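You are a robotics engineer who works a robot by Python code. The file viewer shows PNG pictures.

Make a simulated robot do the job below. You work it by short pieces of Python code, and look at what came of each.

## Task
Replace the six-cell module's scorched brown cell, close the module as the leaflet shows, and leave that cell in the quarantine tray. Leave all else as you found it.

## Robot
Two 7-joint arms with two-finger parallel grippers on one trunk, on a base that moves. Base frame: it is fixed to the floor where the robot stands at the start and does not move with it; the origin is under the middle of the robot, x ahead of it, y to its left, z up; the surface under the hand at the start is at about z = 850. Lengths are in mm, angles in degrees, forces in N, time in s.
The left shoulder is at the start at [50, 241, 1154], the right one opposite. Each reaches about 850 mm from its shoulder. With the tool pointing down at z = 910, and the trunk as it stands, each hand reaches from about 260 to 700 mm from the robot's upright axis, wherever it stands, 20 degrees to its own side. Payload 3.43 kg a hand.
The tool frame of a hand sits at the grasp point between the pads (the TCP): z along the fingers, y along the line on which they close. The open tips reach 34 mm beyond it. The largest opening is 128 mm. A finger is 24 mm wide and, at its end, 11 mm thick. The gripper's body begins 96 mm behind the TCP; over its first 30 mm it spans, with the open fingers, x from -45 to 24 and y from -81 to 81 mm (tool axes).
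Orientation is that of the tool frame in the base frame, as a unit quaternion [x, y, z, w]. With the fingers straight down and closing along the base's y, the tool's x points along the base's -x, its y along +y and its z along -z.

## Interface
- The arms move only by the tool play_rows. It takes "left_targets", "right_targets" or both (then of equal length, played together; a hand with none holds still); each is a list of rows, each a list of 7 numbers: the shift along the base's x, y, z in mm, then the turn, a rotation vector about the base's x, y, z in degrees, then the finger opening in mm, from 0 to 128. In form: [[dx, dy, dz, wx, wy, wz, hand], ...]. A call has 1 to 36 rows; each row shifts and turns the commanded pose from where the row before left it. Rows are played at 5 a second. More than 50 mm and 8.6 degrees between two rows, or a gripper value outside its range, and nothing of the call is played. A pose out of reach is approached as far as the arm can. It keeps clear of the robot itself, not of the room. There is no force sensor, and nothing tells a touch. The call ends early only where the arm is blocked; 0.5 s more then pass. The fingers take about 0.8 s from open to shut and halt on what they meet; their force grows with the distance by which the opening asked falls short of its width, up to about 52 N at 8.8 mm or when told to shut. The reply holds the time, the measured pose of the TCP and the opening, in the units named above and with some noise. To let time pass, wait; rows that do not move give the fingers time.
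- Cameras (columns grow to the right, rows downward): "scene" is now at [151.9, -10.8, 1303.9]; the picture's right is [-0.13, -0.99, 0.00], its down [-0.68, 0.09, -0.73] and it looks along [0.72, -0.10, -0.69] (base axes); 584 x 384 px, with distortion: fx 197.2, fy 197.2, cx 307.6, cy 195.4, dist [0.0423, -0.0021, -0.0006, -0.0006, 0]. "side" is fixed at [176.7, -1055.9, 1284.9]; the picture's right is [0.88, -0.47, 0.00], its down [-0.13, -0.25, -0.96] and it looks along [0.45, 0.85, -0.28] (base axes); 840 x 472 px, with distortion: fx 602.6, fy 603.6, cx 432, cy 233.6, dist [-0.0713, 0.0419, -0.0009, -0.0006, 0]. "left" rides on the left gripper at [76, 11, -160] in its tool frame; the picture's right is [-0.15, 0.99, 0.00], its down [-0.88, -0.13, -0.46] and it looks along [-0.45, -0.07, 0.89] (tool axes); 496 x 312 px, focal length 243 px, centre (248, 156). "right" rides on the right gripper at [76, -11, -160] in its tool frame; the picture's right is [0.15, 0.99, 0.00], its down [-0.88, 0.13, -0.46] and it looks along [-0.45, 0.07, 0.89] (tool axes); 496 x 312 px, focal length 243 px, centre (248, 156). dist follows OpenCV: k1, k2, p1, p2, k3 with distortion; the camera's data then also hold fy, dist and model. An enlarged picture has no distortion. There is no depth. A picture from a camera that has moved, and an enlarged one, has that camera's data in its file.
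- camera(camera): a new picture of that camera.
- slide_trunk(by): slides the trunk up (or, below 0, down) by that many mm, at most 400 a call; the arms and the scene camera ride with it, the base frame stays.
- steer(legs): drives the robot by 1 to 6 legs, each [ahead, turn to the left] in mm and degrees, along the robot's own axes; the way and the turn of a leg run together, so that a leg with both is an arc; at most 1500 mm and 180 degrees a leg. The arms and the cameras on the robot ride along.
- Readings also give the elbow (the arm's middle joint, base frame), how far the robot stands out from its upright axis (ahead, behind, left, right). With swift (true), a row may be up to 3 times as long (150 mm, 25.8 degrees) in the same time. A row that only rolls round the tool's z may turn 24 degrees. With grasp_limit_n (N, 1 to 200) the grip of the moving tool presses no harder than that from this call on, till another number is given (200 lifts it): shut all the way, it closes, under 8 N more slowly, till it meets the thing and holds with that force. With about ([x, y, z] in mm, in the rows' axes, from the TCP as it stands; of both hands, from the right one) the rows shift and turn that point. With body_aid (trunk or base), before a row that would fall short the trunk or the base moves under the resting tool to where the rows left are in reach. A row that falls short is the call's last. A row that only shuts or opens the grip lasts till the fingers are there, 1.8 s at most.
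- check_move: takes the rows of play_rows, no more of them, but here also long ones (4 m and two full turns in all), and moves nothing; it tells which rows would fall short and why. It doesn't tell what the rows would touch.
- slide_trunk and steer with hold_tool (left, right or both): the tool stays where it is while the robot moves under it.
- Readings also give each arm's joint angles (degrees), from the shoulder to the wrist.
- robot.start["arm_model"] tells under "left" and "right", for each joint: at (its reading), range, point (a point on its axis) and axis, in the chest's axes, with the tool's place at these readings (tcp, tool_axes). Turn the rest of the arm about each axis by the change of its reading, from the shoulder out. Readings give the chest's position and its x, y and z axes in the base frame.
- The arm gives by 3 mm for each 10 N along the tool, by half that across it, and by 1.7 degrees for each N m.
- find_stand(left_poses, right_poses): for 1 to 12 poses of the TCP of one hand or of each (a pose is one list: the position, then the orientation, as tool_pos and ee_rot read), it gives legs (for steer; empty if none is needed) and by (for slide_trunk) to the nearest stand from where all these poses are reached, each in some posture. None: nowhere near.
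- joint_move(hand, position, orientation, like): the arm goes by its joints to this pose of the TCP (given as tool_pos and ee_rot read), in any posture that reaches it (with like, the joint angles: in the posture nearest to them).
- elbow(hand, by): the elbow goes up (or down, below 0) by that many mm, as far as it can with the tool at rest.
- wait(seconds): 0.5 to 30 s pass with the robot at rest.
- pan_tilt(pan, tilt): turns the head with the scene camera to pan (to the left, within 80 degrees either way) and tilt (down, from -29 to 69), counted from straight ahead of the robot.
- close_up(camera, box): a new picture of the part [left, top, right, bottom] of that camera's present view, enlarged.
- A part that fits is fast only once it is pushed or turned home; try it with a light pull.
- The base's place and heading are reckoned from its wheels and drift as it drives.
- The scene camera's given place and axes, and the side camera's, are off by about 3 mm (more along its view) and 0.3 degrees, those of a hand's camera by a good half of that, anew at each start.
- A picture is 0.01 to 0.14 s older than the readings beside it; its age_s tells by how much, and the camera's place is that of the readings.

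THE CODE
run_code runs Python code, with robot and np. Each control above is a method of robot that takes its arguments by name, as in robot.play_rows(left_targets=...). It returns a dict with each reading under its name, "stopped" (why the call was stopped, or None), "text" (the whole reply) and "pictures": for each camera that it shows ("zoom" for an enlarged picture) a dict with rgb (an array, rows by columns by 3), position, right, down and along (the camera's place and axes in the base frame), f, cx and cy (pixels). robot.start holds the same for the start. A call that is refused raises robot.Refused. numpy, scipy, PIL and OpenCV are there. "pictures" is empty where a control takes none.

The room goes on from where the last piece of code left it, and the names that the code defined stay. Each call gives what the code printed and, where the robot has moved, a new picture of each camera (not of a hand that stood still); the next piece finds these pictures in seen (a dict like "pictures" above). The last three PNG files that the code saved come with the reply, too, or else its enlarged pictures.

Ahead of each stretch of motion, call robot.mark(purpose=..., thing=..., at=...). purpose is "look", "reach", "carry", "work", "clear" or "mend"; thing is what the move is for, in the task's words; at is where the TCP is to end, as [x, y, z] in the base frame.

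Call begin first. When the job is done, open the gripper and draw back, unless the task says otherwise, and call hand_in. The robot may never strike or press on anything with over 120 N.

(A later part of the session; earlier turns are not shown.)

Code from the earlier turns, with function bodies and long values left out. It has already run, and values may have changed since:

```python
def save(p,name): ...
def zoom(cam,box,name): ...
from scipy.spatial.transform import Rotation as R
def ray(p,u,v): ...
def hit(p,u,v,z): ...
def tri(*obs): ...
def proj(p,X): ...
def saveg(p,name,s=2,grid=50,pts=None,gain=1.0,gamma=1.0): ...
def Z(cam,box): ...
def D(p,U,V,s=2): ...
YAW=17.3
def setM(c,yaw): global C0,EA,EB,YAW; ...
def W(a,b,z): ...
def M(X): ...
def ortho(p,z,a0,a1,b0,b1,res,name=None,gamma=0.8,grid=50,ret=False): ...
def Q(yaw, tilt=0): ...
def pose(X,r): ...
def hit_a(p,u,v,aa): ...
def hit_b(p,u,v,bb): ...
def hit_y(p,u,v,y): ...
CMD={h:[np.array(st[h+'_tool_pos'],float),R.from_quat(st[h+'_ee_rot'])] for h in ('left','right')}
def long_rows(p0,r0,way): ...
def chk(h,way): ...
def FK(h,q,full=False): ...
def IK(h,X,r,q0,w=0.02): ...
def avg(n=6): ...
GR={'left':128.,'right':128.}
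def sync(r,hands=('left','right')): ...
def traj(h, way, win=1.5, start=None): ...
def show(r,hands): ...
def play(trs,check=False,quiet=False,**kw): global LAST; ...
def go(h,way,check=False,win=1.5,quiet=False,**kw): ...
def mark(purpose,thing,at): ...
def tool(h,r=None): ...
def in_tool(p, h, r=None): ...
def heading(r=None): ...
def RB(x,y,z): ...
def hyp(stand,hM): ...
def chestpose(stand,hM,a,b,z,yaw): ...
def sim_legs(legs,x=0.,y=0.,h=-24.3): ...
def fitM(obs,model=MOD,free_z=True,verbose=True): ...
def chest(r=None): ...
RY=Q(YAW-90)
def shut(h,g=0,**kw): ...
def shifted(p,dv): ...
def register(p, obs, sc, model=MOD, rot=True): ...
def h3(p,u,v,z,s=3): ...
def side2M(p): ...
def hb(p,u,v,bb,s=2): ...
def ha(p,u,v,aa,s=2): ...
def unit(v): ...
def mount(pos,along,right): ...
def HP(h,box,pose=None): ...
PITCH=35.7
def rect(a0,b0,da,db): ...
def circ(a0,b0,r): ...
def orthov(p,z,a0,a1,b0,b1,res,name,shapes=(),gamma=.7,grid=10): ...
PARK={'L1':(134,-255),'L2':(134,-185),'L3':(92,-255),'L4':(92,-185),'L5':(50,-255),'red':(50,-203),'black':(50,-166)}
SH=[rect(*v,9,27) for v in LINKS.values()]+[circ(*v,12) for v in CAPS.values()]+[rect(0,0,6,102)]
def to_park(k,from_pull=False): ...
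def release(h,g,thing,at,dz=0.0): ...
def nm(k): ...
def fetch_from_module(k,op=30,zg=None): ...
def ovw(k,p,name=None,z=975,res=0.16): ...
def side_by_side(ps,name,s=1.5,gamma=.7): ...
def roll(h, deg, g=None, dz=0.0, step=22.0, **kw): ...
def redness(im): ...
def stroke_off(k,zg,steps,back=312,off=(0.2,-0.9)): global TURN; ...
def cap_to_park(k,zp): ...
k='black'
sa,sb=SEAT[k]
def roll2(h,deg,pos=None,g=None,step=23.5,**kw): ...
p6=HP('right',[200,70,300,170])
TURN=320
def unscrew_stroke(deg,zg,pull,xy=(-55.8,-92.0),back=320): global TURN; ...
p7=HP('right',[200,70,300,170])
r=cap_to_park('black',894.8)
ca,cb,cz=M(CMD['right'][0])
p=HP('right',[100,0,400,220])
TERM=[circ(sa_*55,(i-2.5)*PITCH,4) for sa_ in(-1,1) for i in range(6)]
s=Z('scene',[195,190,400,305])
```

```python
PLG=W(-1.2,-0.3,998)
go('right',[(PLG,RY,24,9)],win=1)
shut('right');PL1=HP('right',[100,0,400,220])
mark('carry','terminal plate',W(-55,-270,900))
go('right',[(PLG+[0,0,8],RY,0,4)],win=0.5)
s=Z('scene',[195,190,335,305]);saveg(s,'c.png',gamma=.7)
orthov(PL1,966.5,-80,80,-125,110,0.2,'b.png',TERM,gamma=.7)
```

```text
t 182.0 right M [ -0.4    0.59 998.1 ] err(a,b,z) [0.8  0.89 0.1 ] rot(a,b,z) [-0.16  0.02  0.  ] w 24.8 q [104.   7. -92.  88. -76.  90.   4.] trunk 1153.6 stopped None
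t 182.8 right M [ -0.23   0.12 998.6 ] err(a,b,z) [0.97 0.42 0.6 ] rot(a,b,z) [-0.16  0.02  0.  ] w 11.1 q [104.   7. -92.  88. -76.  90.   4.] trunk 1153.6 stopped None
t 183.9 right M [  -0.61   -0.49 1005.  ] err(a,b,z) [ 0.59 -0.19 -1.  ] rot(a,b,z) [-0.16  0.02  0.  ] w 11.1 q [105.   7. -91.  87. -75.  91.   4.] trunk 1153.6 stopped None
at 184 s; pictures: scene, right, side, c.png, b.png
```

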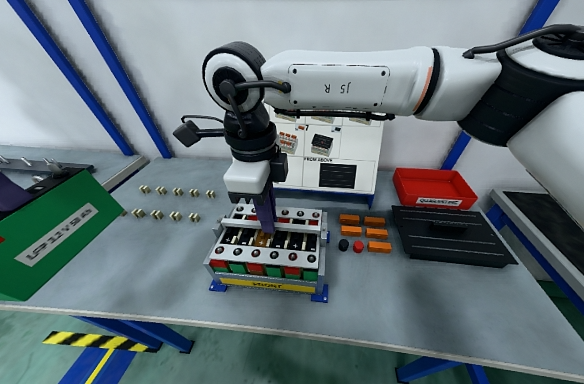

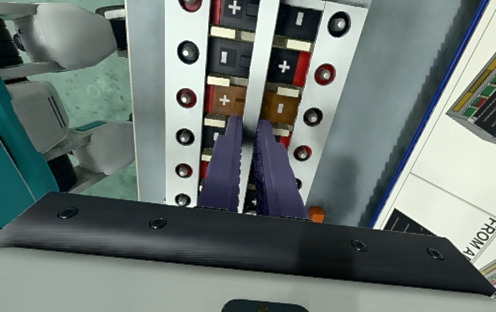

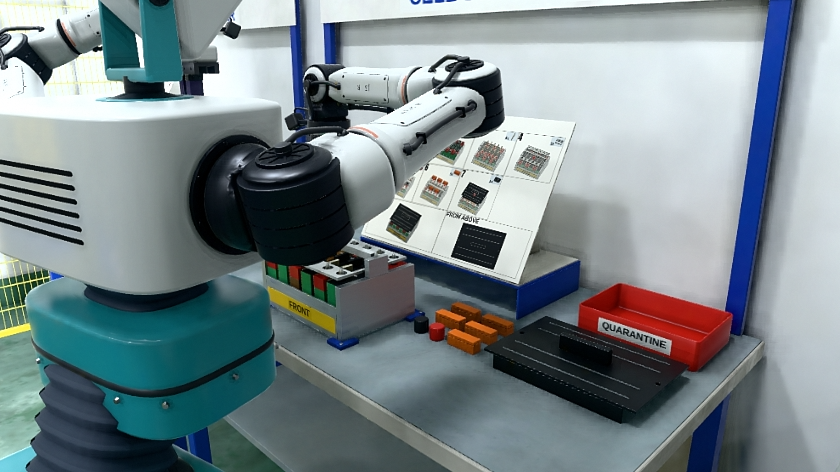

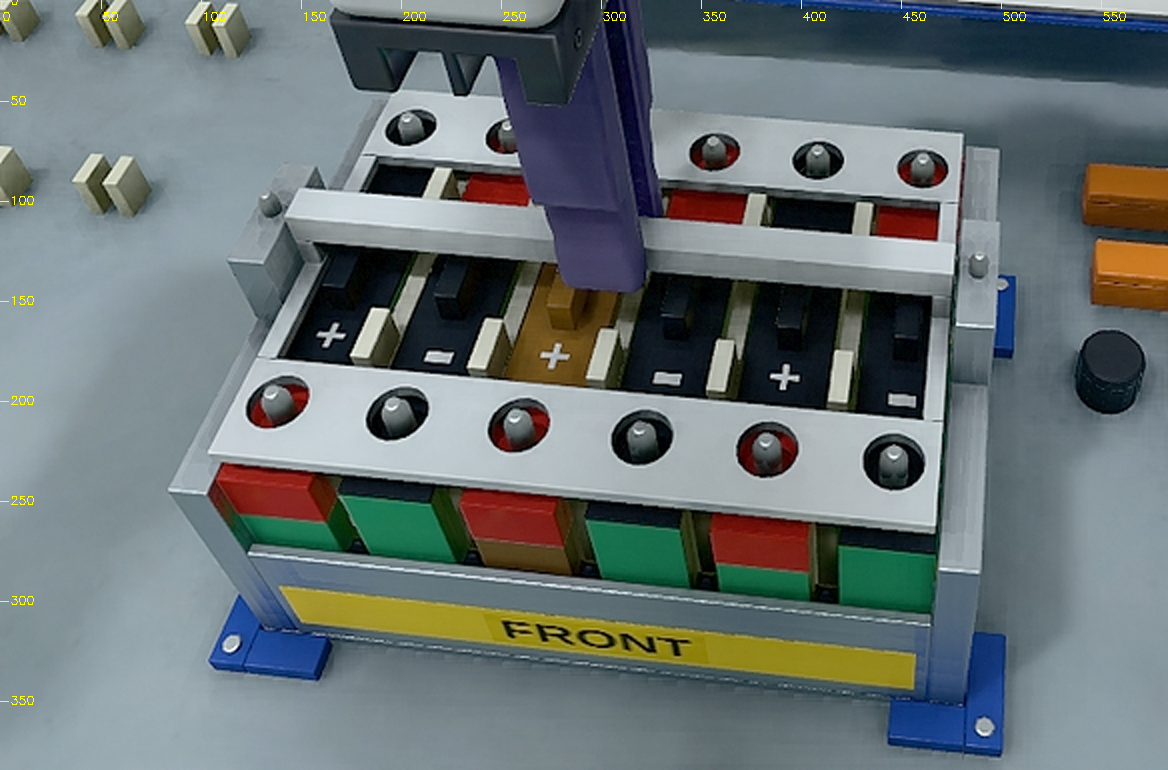

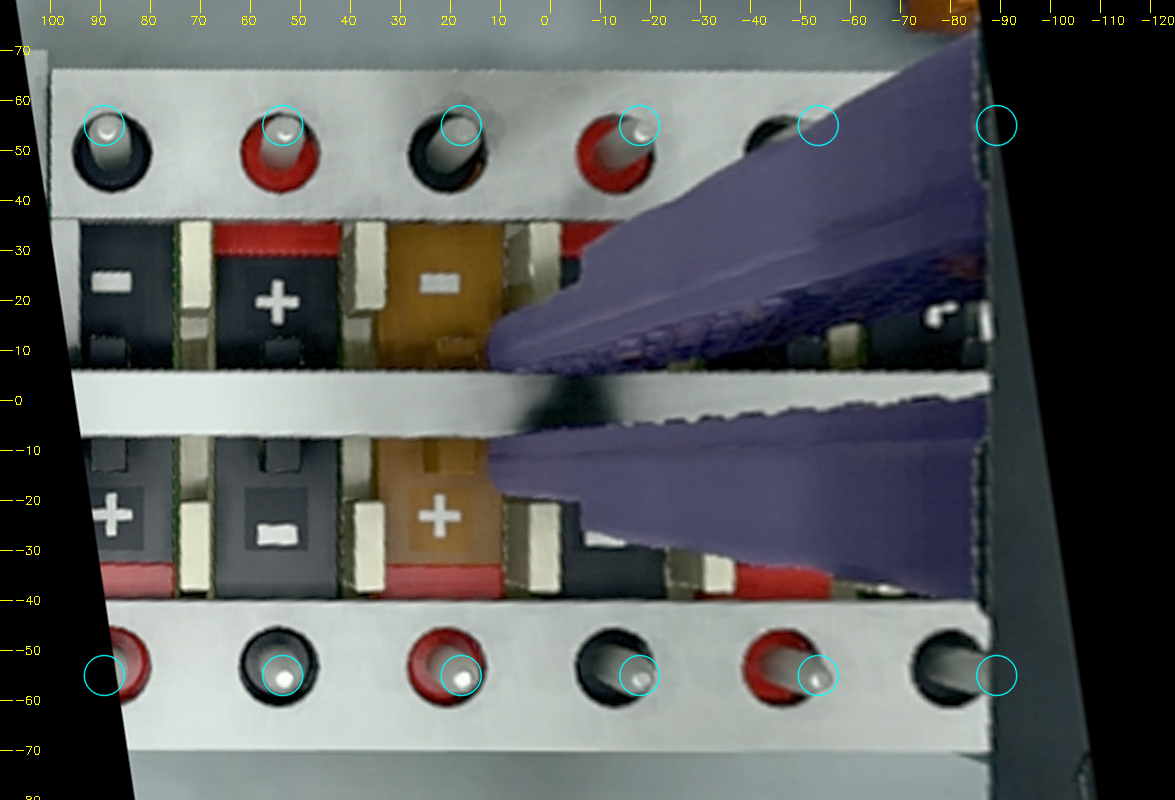

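```python
PLP=W(-55,-270,900.0)
way=[(PLG+[0,0,36],RY,0,9),(PLG+[0,0,54],RY,0,15),(W(-50,-250,1052),RY,0,45),(W(-55,-270,990),RY,0,45),(W(-55,-270,913),RY,0,30),(PLP,RY,0,7)]
go('right',way,check=True)
go('right',way,win=1.3)
s=Z('side',[370,270,600,410]);saveg(s,'b.png',gamma=.8,s=1.5)
ZS_cells=Z('scene',[195,190,335,305]);saveg(ZS_cells,'c.png',gamma=.7,s=3)
```

```text
18 rows; every row is in reach
t 187.7 right M [ -53.01 -270.04  902.8 ] err(a,b,z) [ 1.99 -0.04  2.8 ] rot(a,b,z) [-0.16  0.02  0.07] w 11.1 q [ 92.  61. -97. 138. -93.  86.   1.] trunk 1156.5 stopped None
at 188 s; pictures: scene, right, side, b.png, c.png
```

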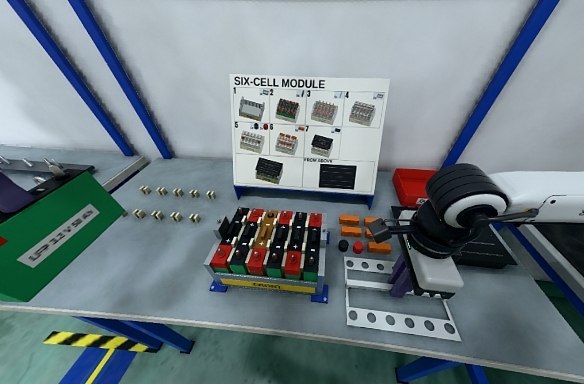

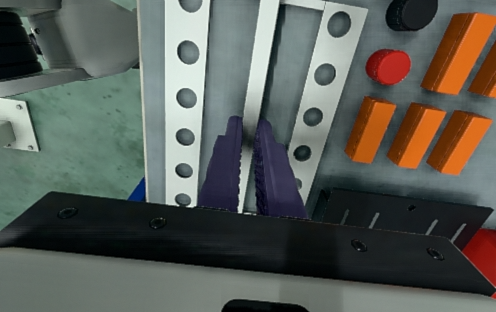

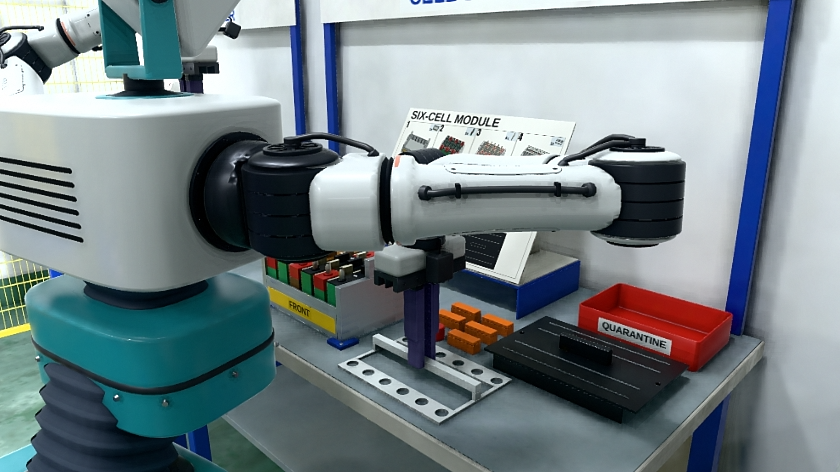

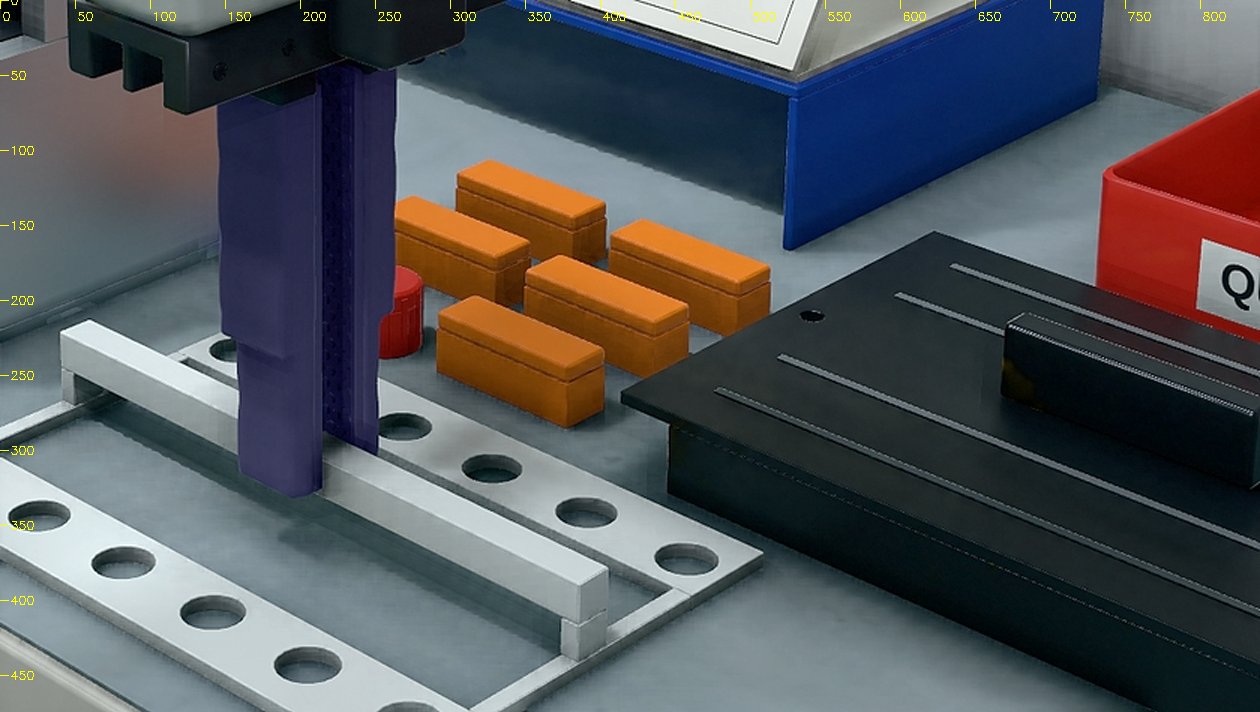

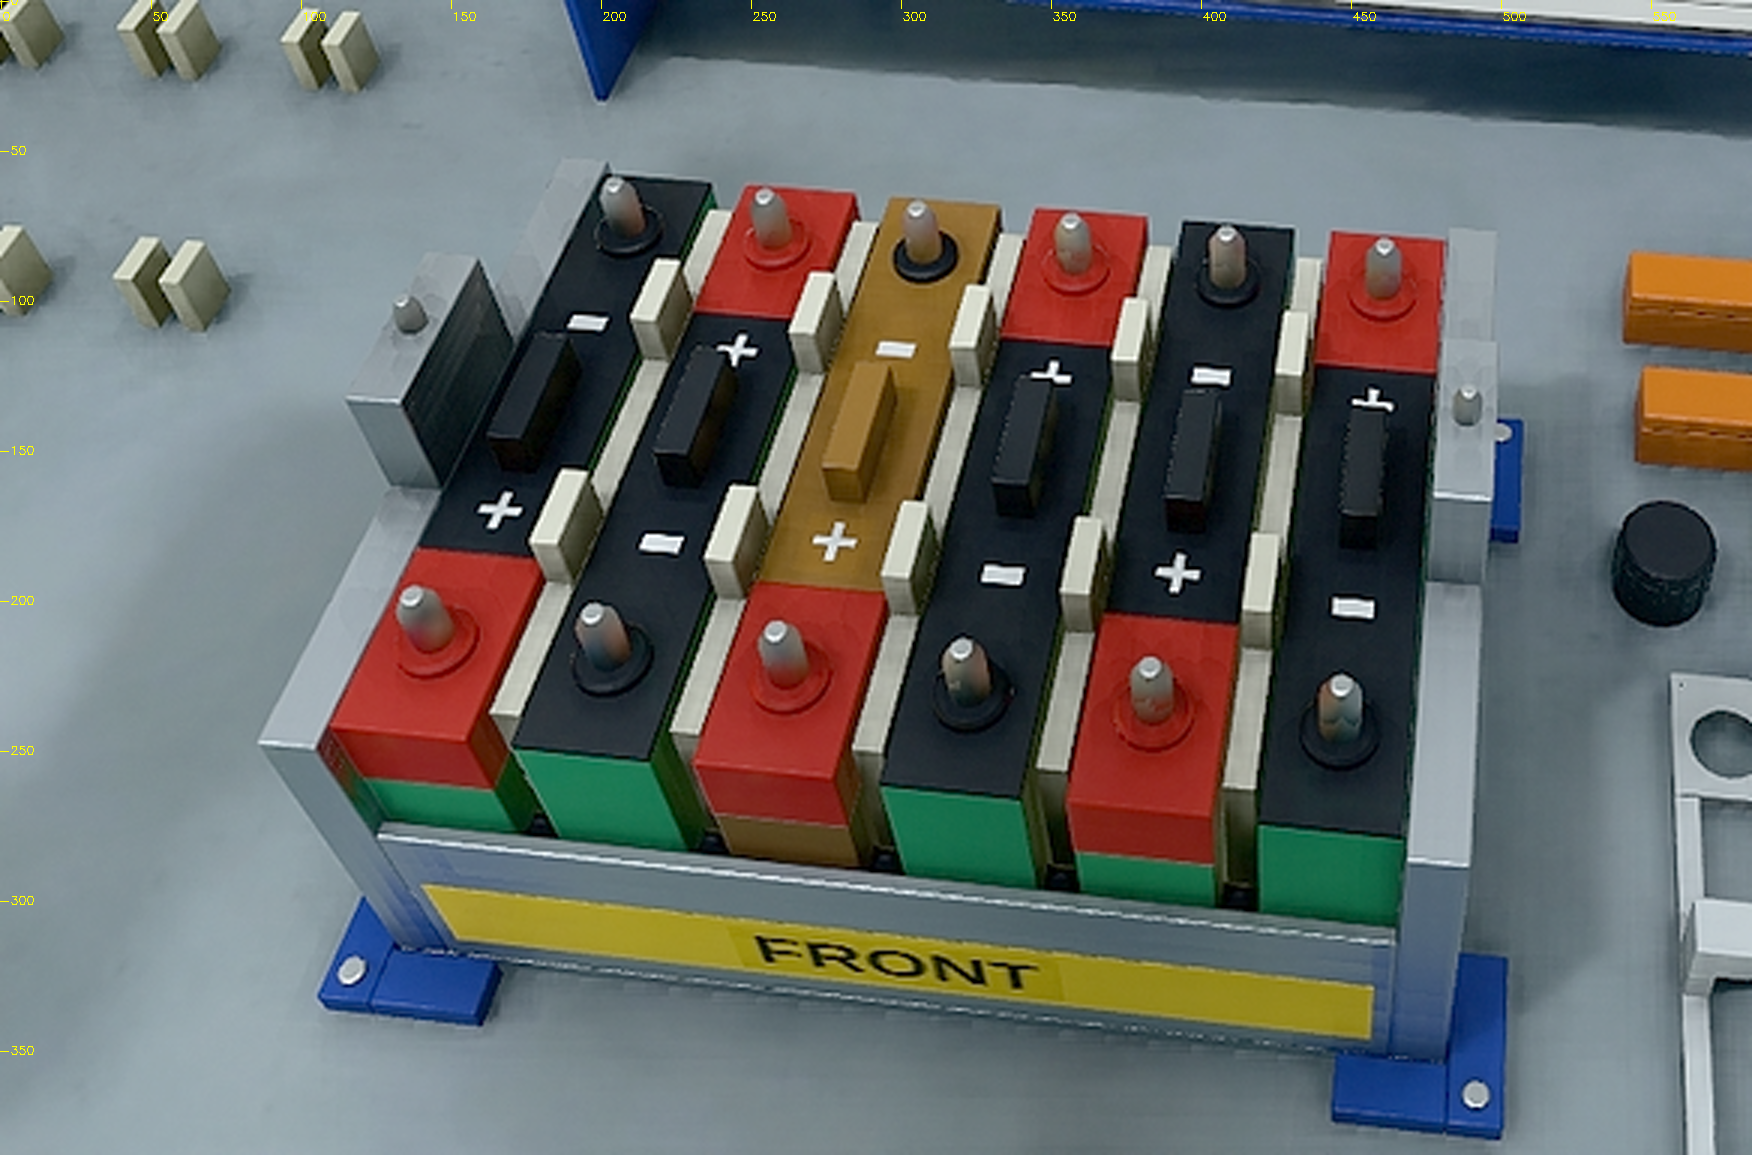

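```python
release('right',24,'terminal plate',W(-55,-270,945),1.0)
R0=Q(YAW)
B3=0.5*35.6
mark('reach','scorched brown cell',W(0,B3,985))
way=[(W(-55,-270,940),RY,24,30),(W(-35,-160,1036),Q(YAW-50),24,45),(W(-1,B3,1036),R0,24,45),(W(-1,B3,1012),R0,24,16)]
go('right',way,check=True)
go('right',way,win=1.3)
p=HP('right',[100,0,400,220]);CE0=p
PITCH=35.6
TERM=[circ(sa_*55,(i-2.5)*PITCH,4) for sa_ in(-1,1) for i in range(6)]
TABS=[rect(0,(i-2.5)*PITCH,14,4) for i in range(6)]+[rect(s_*28.5,(i-2)*PITCH,9,2.8) for s_ in(-1,1) for i in range(5)]
orthov(p,961,-85,80,-70,105,0.125,'a.png',TABS,gamma=.7)
orthov(p,966.5,-85,80,-70,105,0.16,'b.png',TERM,gamma=.7)
```

```text
16 rows; every row is in reach
t 191.8 right M [   1.15   17.96 1011.7 ] err(a,b,z) [ 2.15  0.16 -0.3 ] rot(a,b,z) [-0.08  0.24  0.09] w 23.9 q [100.   3. -85.  83. -81.  97. -86.] trunk 1154.8 stopped None
at 192 s; pictures: scene, right, side, a.png, b.png
```

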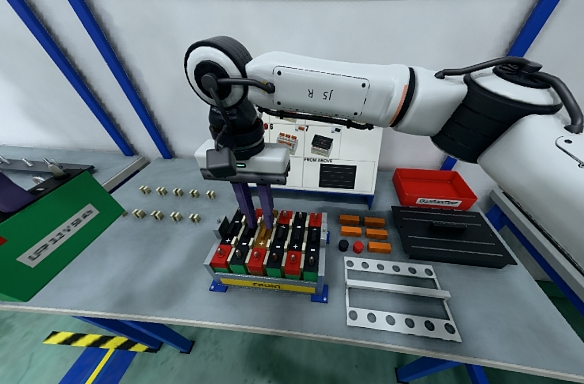

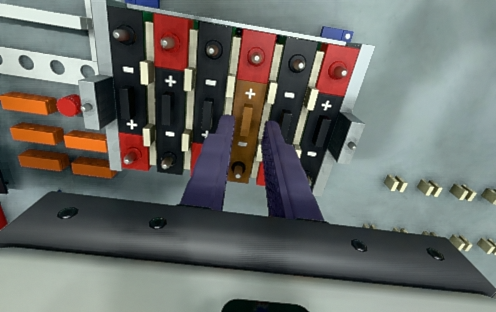

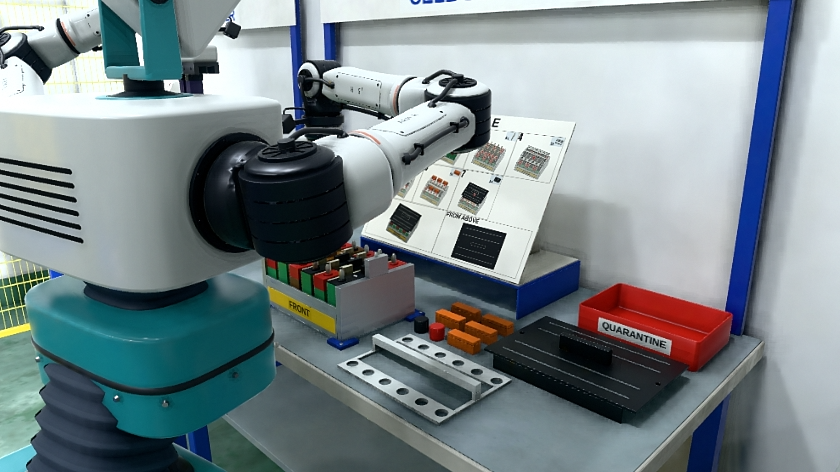

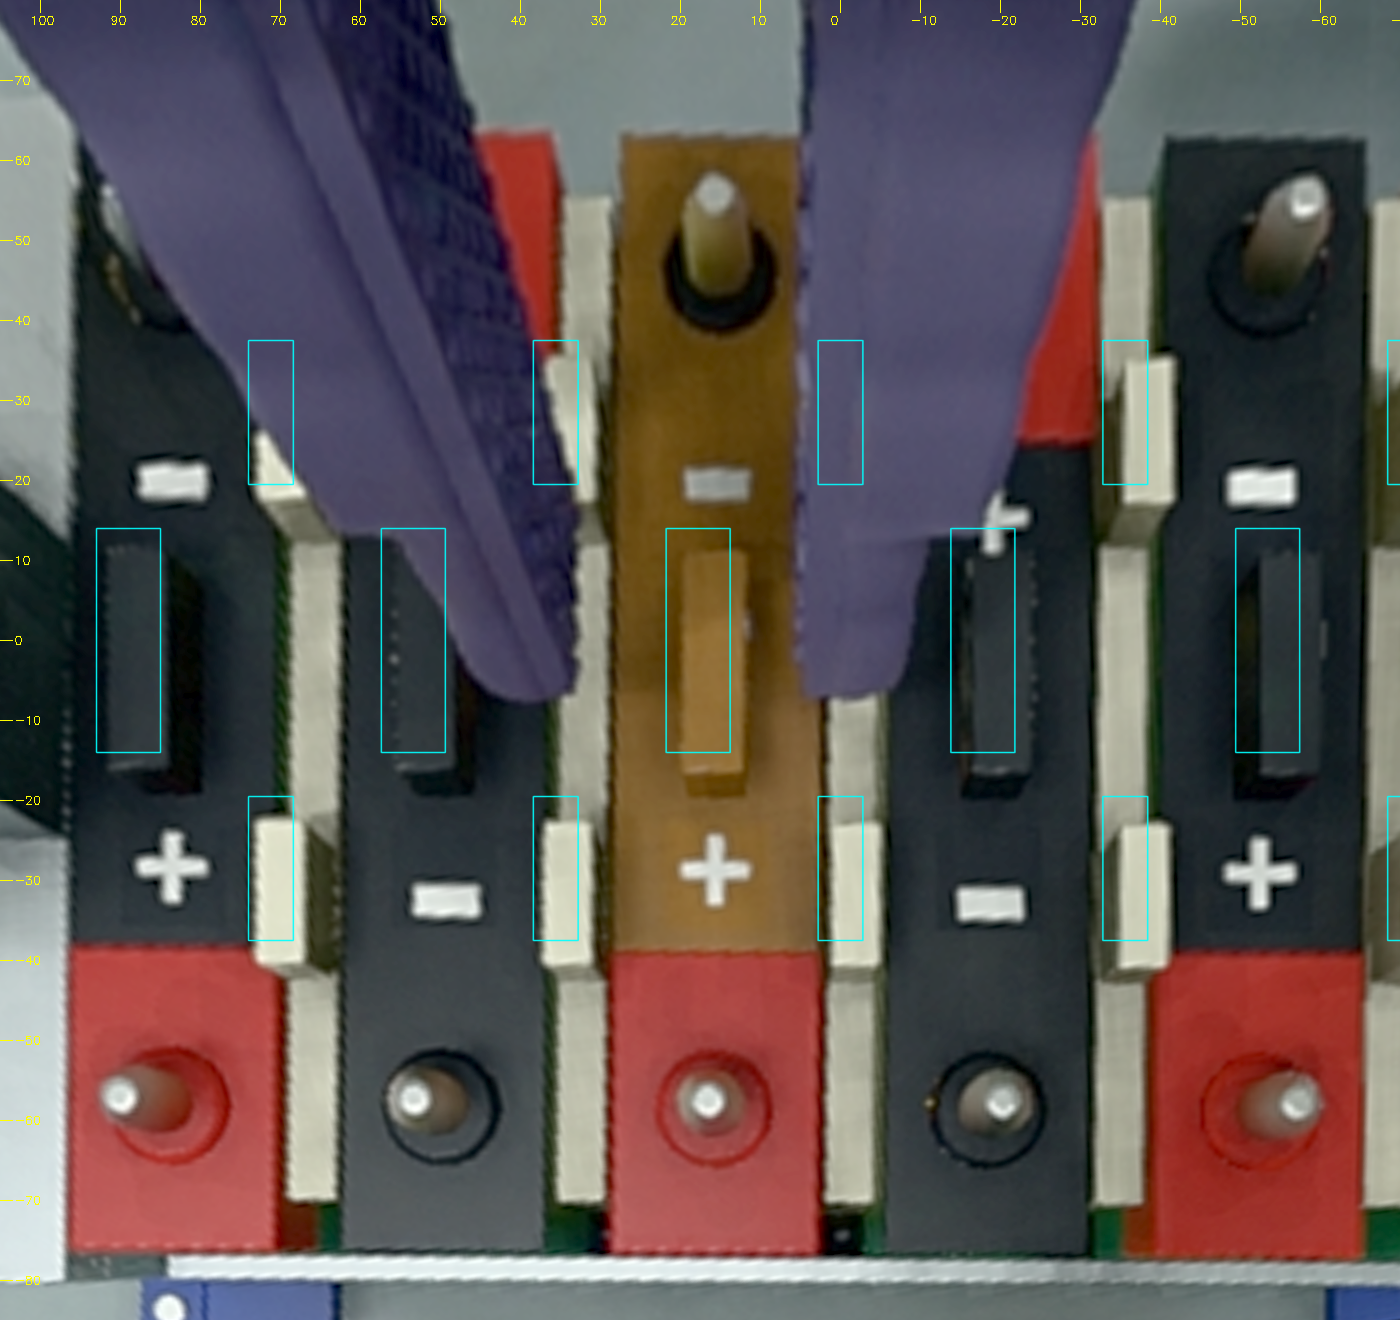

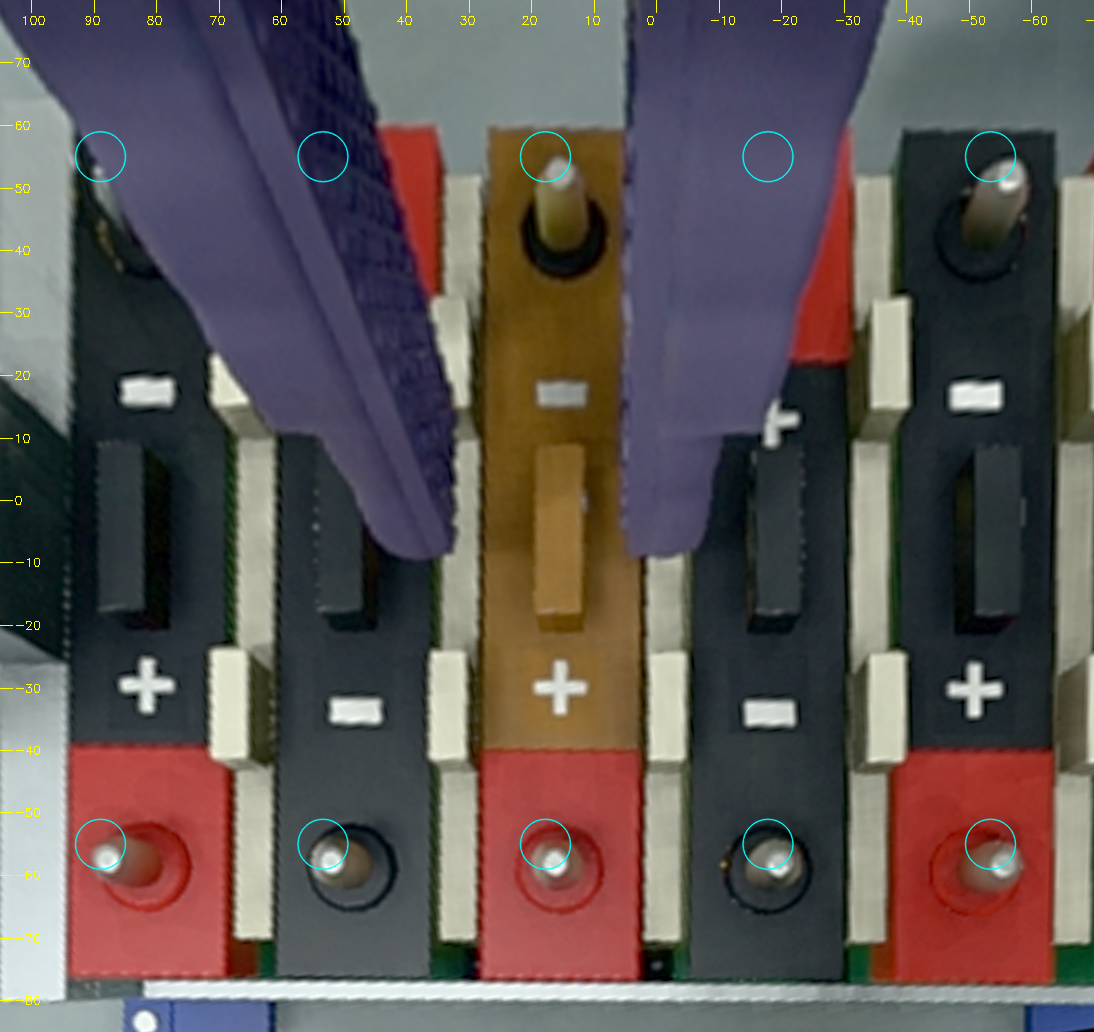

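```python
CG=W(-2.5,15.9,985);RC=Q(YAW-0.3)
go('right',[(CG+[0,0,17],RC,22,10),(CG,RC,22,8)],win=1)
shut('right');CE1=HP('right',[100,0,400,220])
mark('carry','scorched brown cell',W(280,-446,982))
go('right',[(CG+[0,0,12],RC,0,4)],win=0.5)
s=Z('scene',[195,190,335,305]);saveg(s,'c.png',gamma=.7)
orthov(CE1,966.5,-85,80,-70,105,0.2,'b.png',TERM,gamma=.7)
```

```text
t 193.1 right M [ -1.97  15.12 983.8 ] err(a,b,z) [ 0.53 -0.78 -1.2 ] rot(a,b,z) [-0.08  0.24 -0.07] w 21.9 q [ 97.   4. -87.  85. -83.  94. -84.] trunk 1154.7 stopped None
t 193.9 right M [ -1.43  16.63 984.8 ] err(a,b,z) [ 1.07  0.73 -0.2 ] rot(a,b,z) [-0.08  0.24  0.05] w 7.6 q [ 97.   4. -87.  85. -83.  94. -85.] trunk 1154.7 stopped None
t 195.1 right M [ -1.29  14.61 996.6 ] err(a,b,z) [ 1.21 -1.29 -0.4 ] rot(a,b,z) [0.05 0.34 0.05] w 7.6 q [ 98.   4. -86.  84. -82.  95. -85.] trunk 1154.7 stopped None
at 195 s; pictures: scene, right, side, c.png, b.png
```

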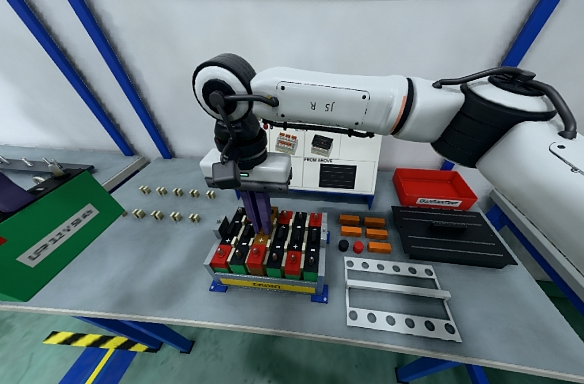

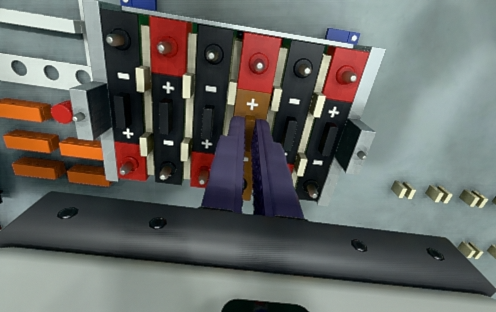

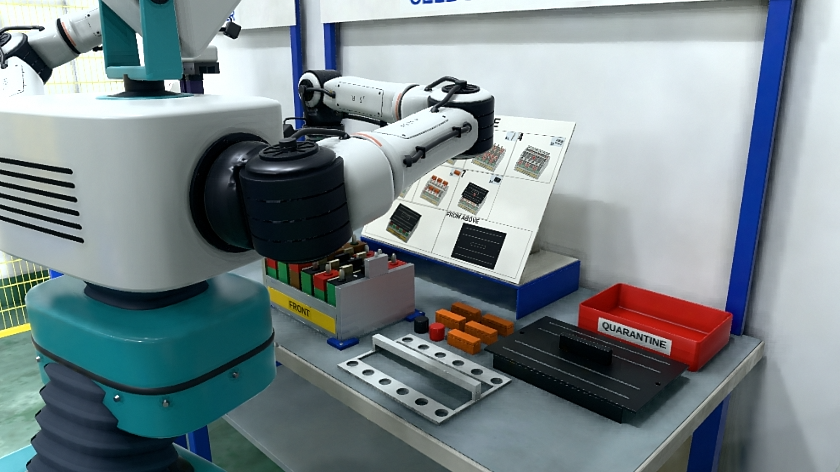

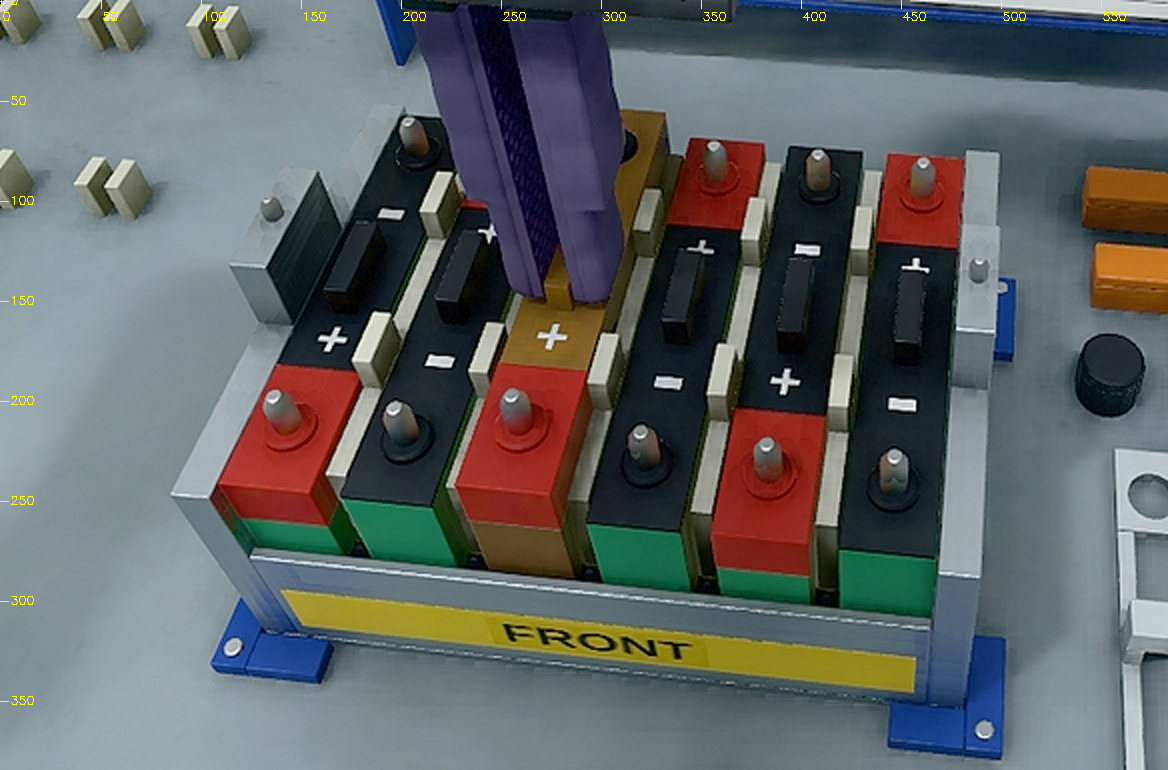

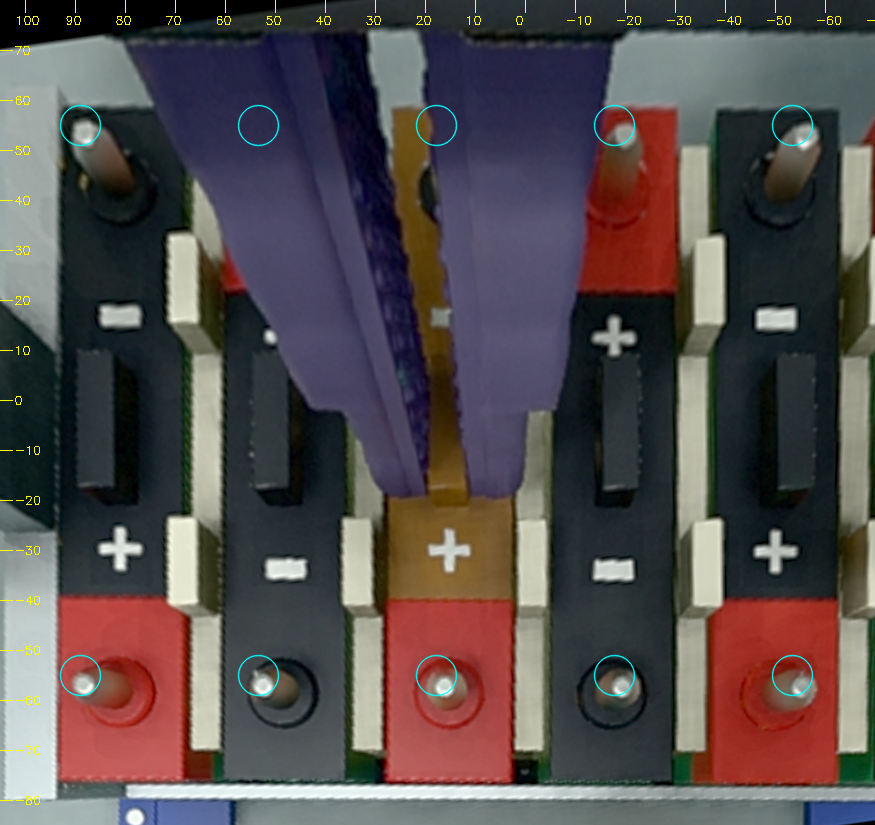

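```python
way=[(CG+[0,0,60],RC,0,12),(CG+[0,0,118],RC,0,16),(CG+[0,0,142],RC,0,20),(W(40,-200,1127),Q(YAW-35),0,42),(W(272,-440,1065),RY,0,40),(W(280,-446,1045),RY,0,25)]
go('right',way+[(W(280,-446,979),RY,0,25)],check=True)
go('right',way)
p=HP('right',[0,0,496,312]);orthov(p,900,190,400,-580,-310,0.3,'a.png',[rect(291,-446,69,99),rect(280,-446,13.5,74)],grid=20)
s=Z('side',[560,200,780,385]);saveg(s,'b.png',gamma=.8,s=1.5)
ZS_slot=Z('scene',[195,190,335,305]);saveg(ZS_slot,'c.png',gamma=.6,s=3)
```

```text
28 rows; every row is in reach
t 201.0 right M [ 281.24 -445.74 1045.5 ] err(a,b,z) [1.24 0.26 0.5 ] rot(a,b,z) [-0.09 -0.07  0.16] w 7.6 q [ 106.   39. -100.   35.  -83.  101.  -81.] trunk 1153.9 stopped None
at 201 s; pictures: scene, right, side, a.png, b.png, c.png
```

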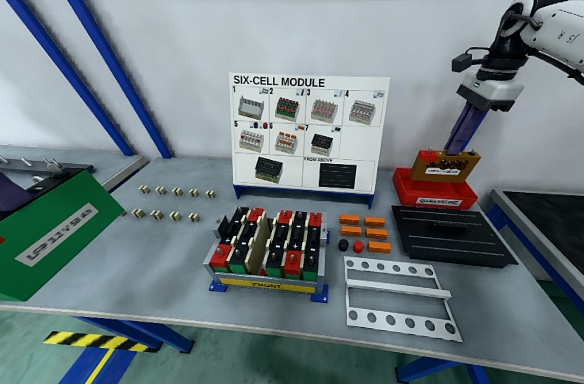

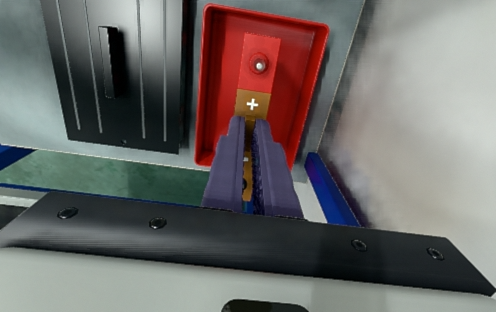

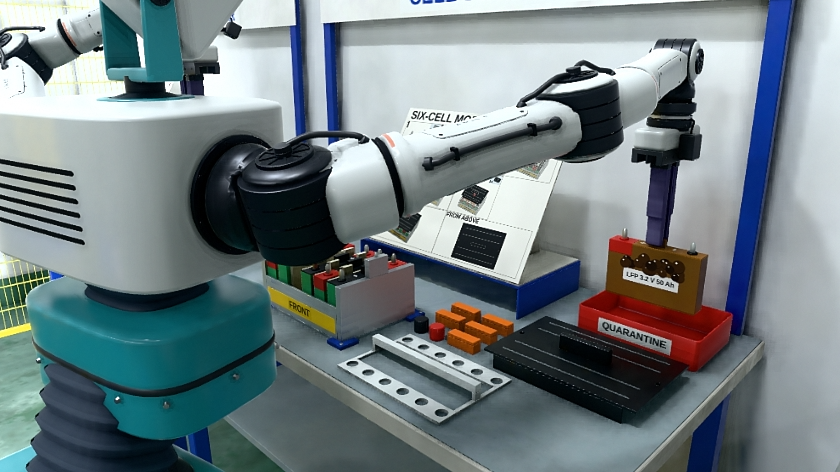

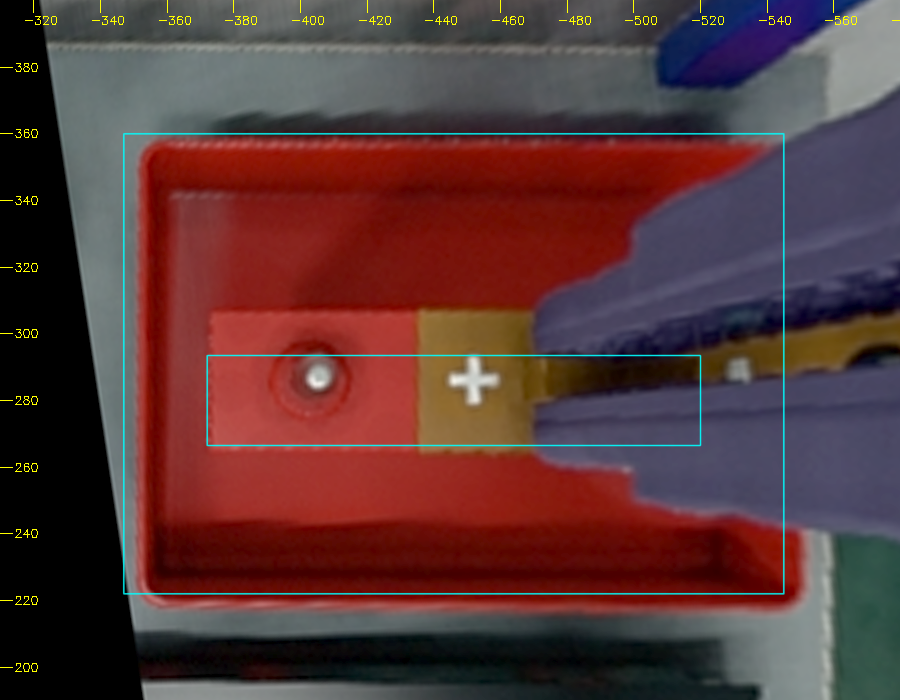

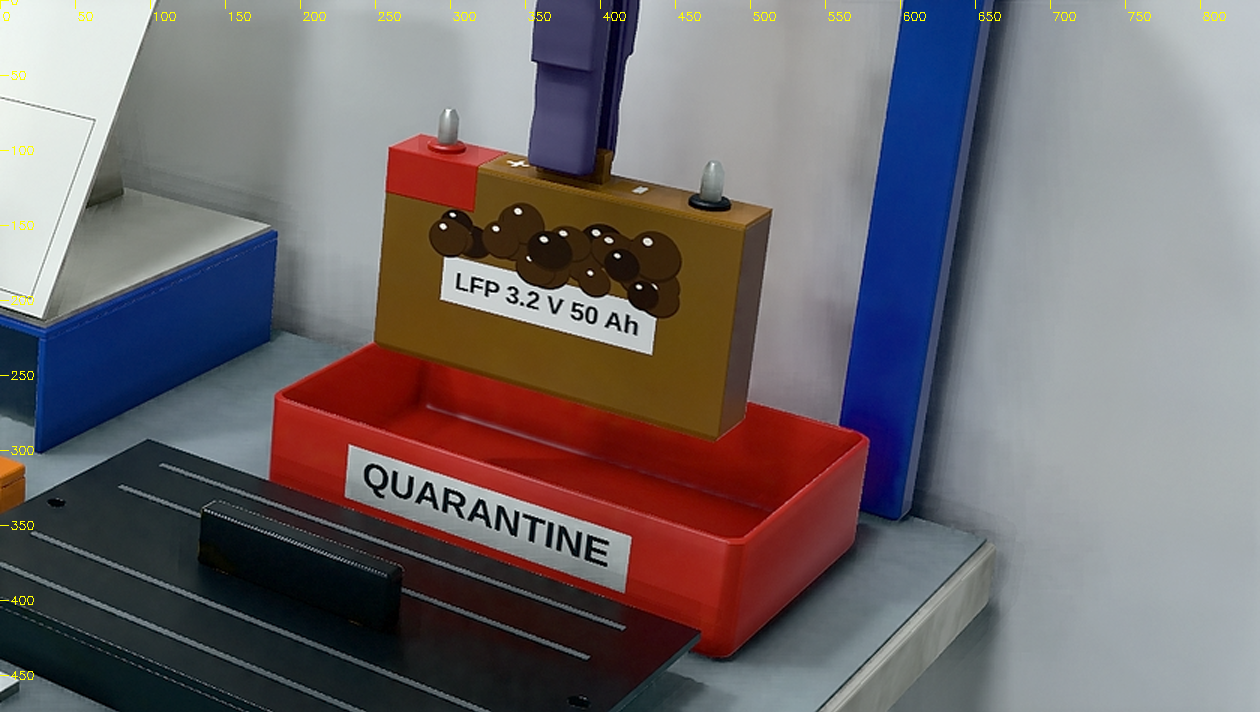

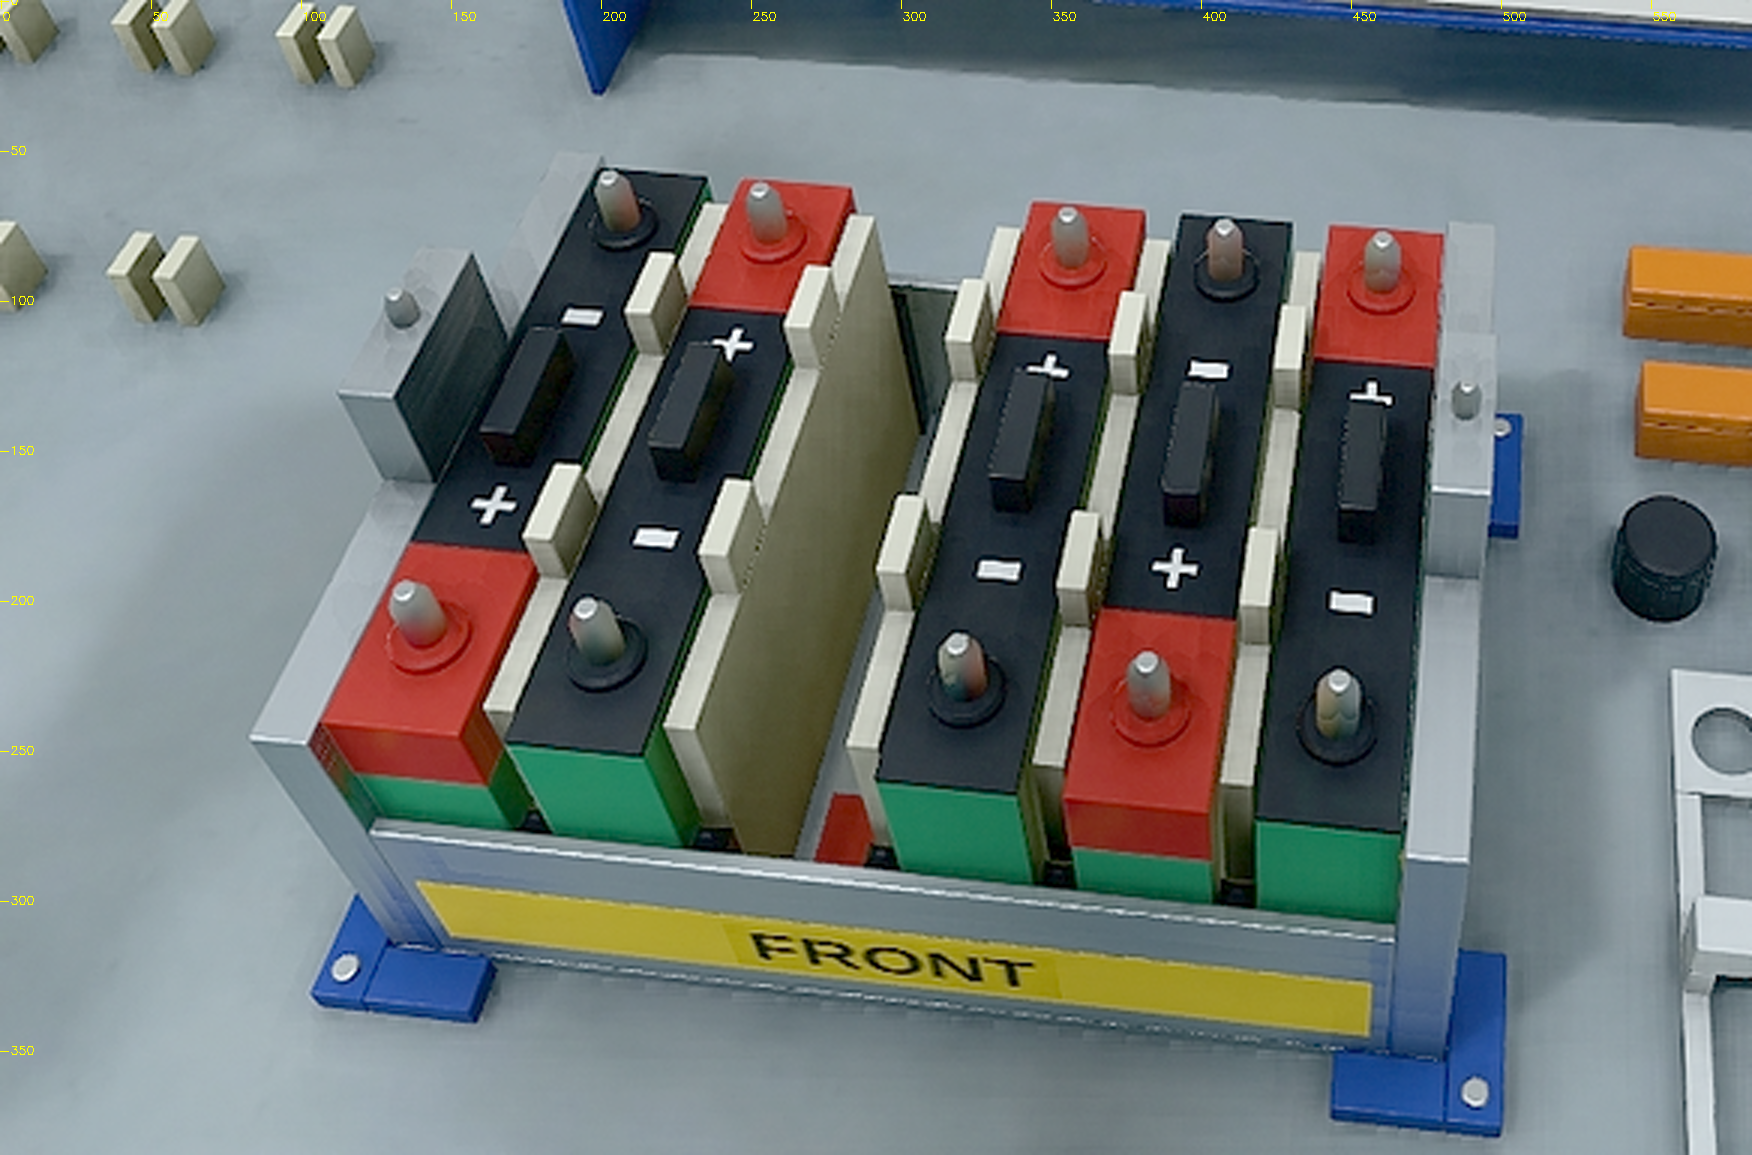

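```python
go('right',[(W(281,-451,1025),RY,0,25),(W(281,-451,993),RY,0,22),(W(281,-451,979.5),RY,0,6)],win=1.2)
s=Z('side',[560,200,780,385]);saveg(s,'b.png',gamma=.8,s=1.5)
s=Z('scene',[385,130,490,220]);saveg(s,'c.png',gamma=.7,s=2)
```

```text
t 202.4 right M [ 281.57 -450.32  983.2 ] err(a,b,z) [0.57 0.68 3.7 ] rot(a,b,z) [ 0.11 -0.34  0.16] w 7.6 q [ 100.   43. -100.   41.  -83.   94.  -79.] trunk 1155.1 stopped None
at 202 s; pictures: scene, right, side, b.png, c.png
```

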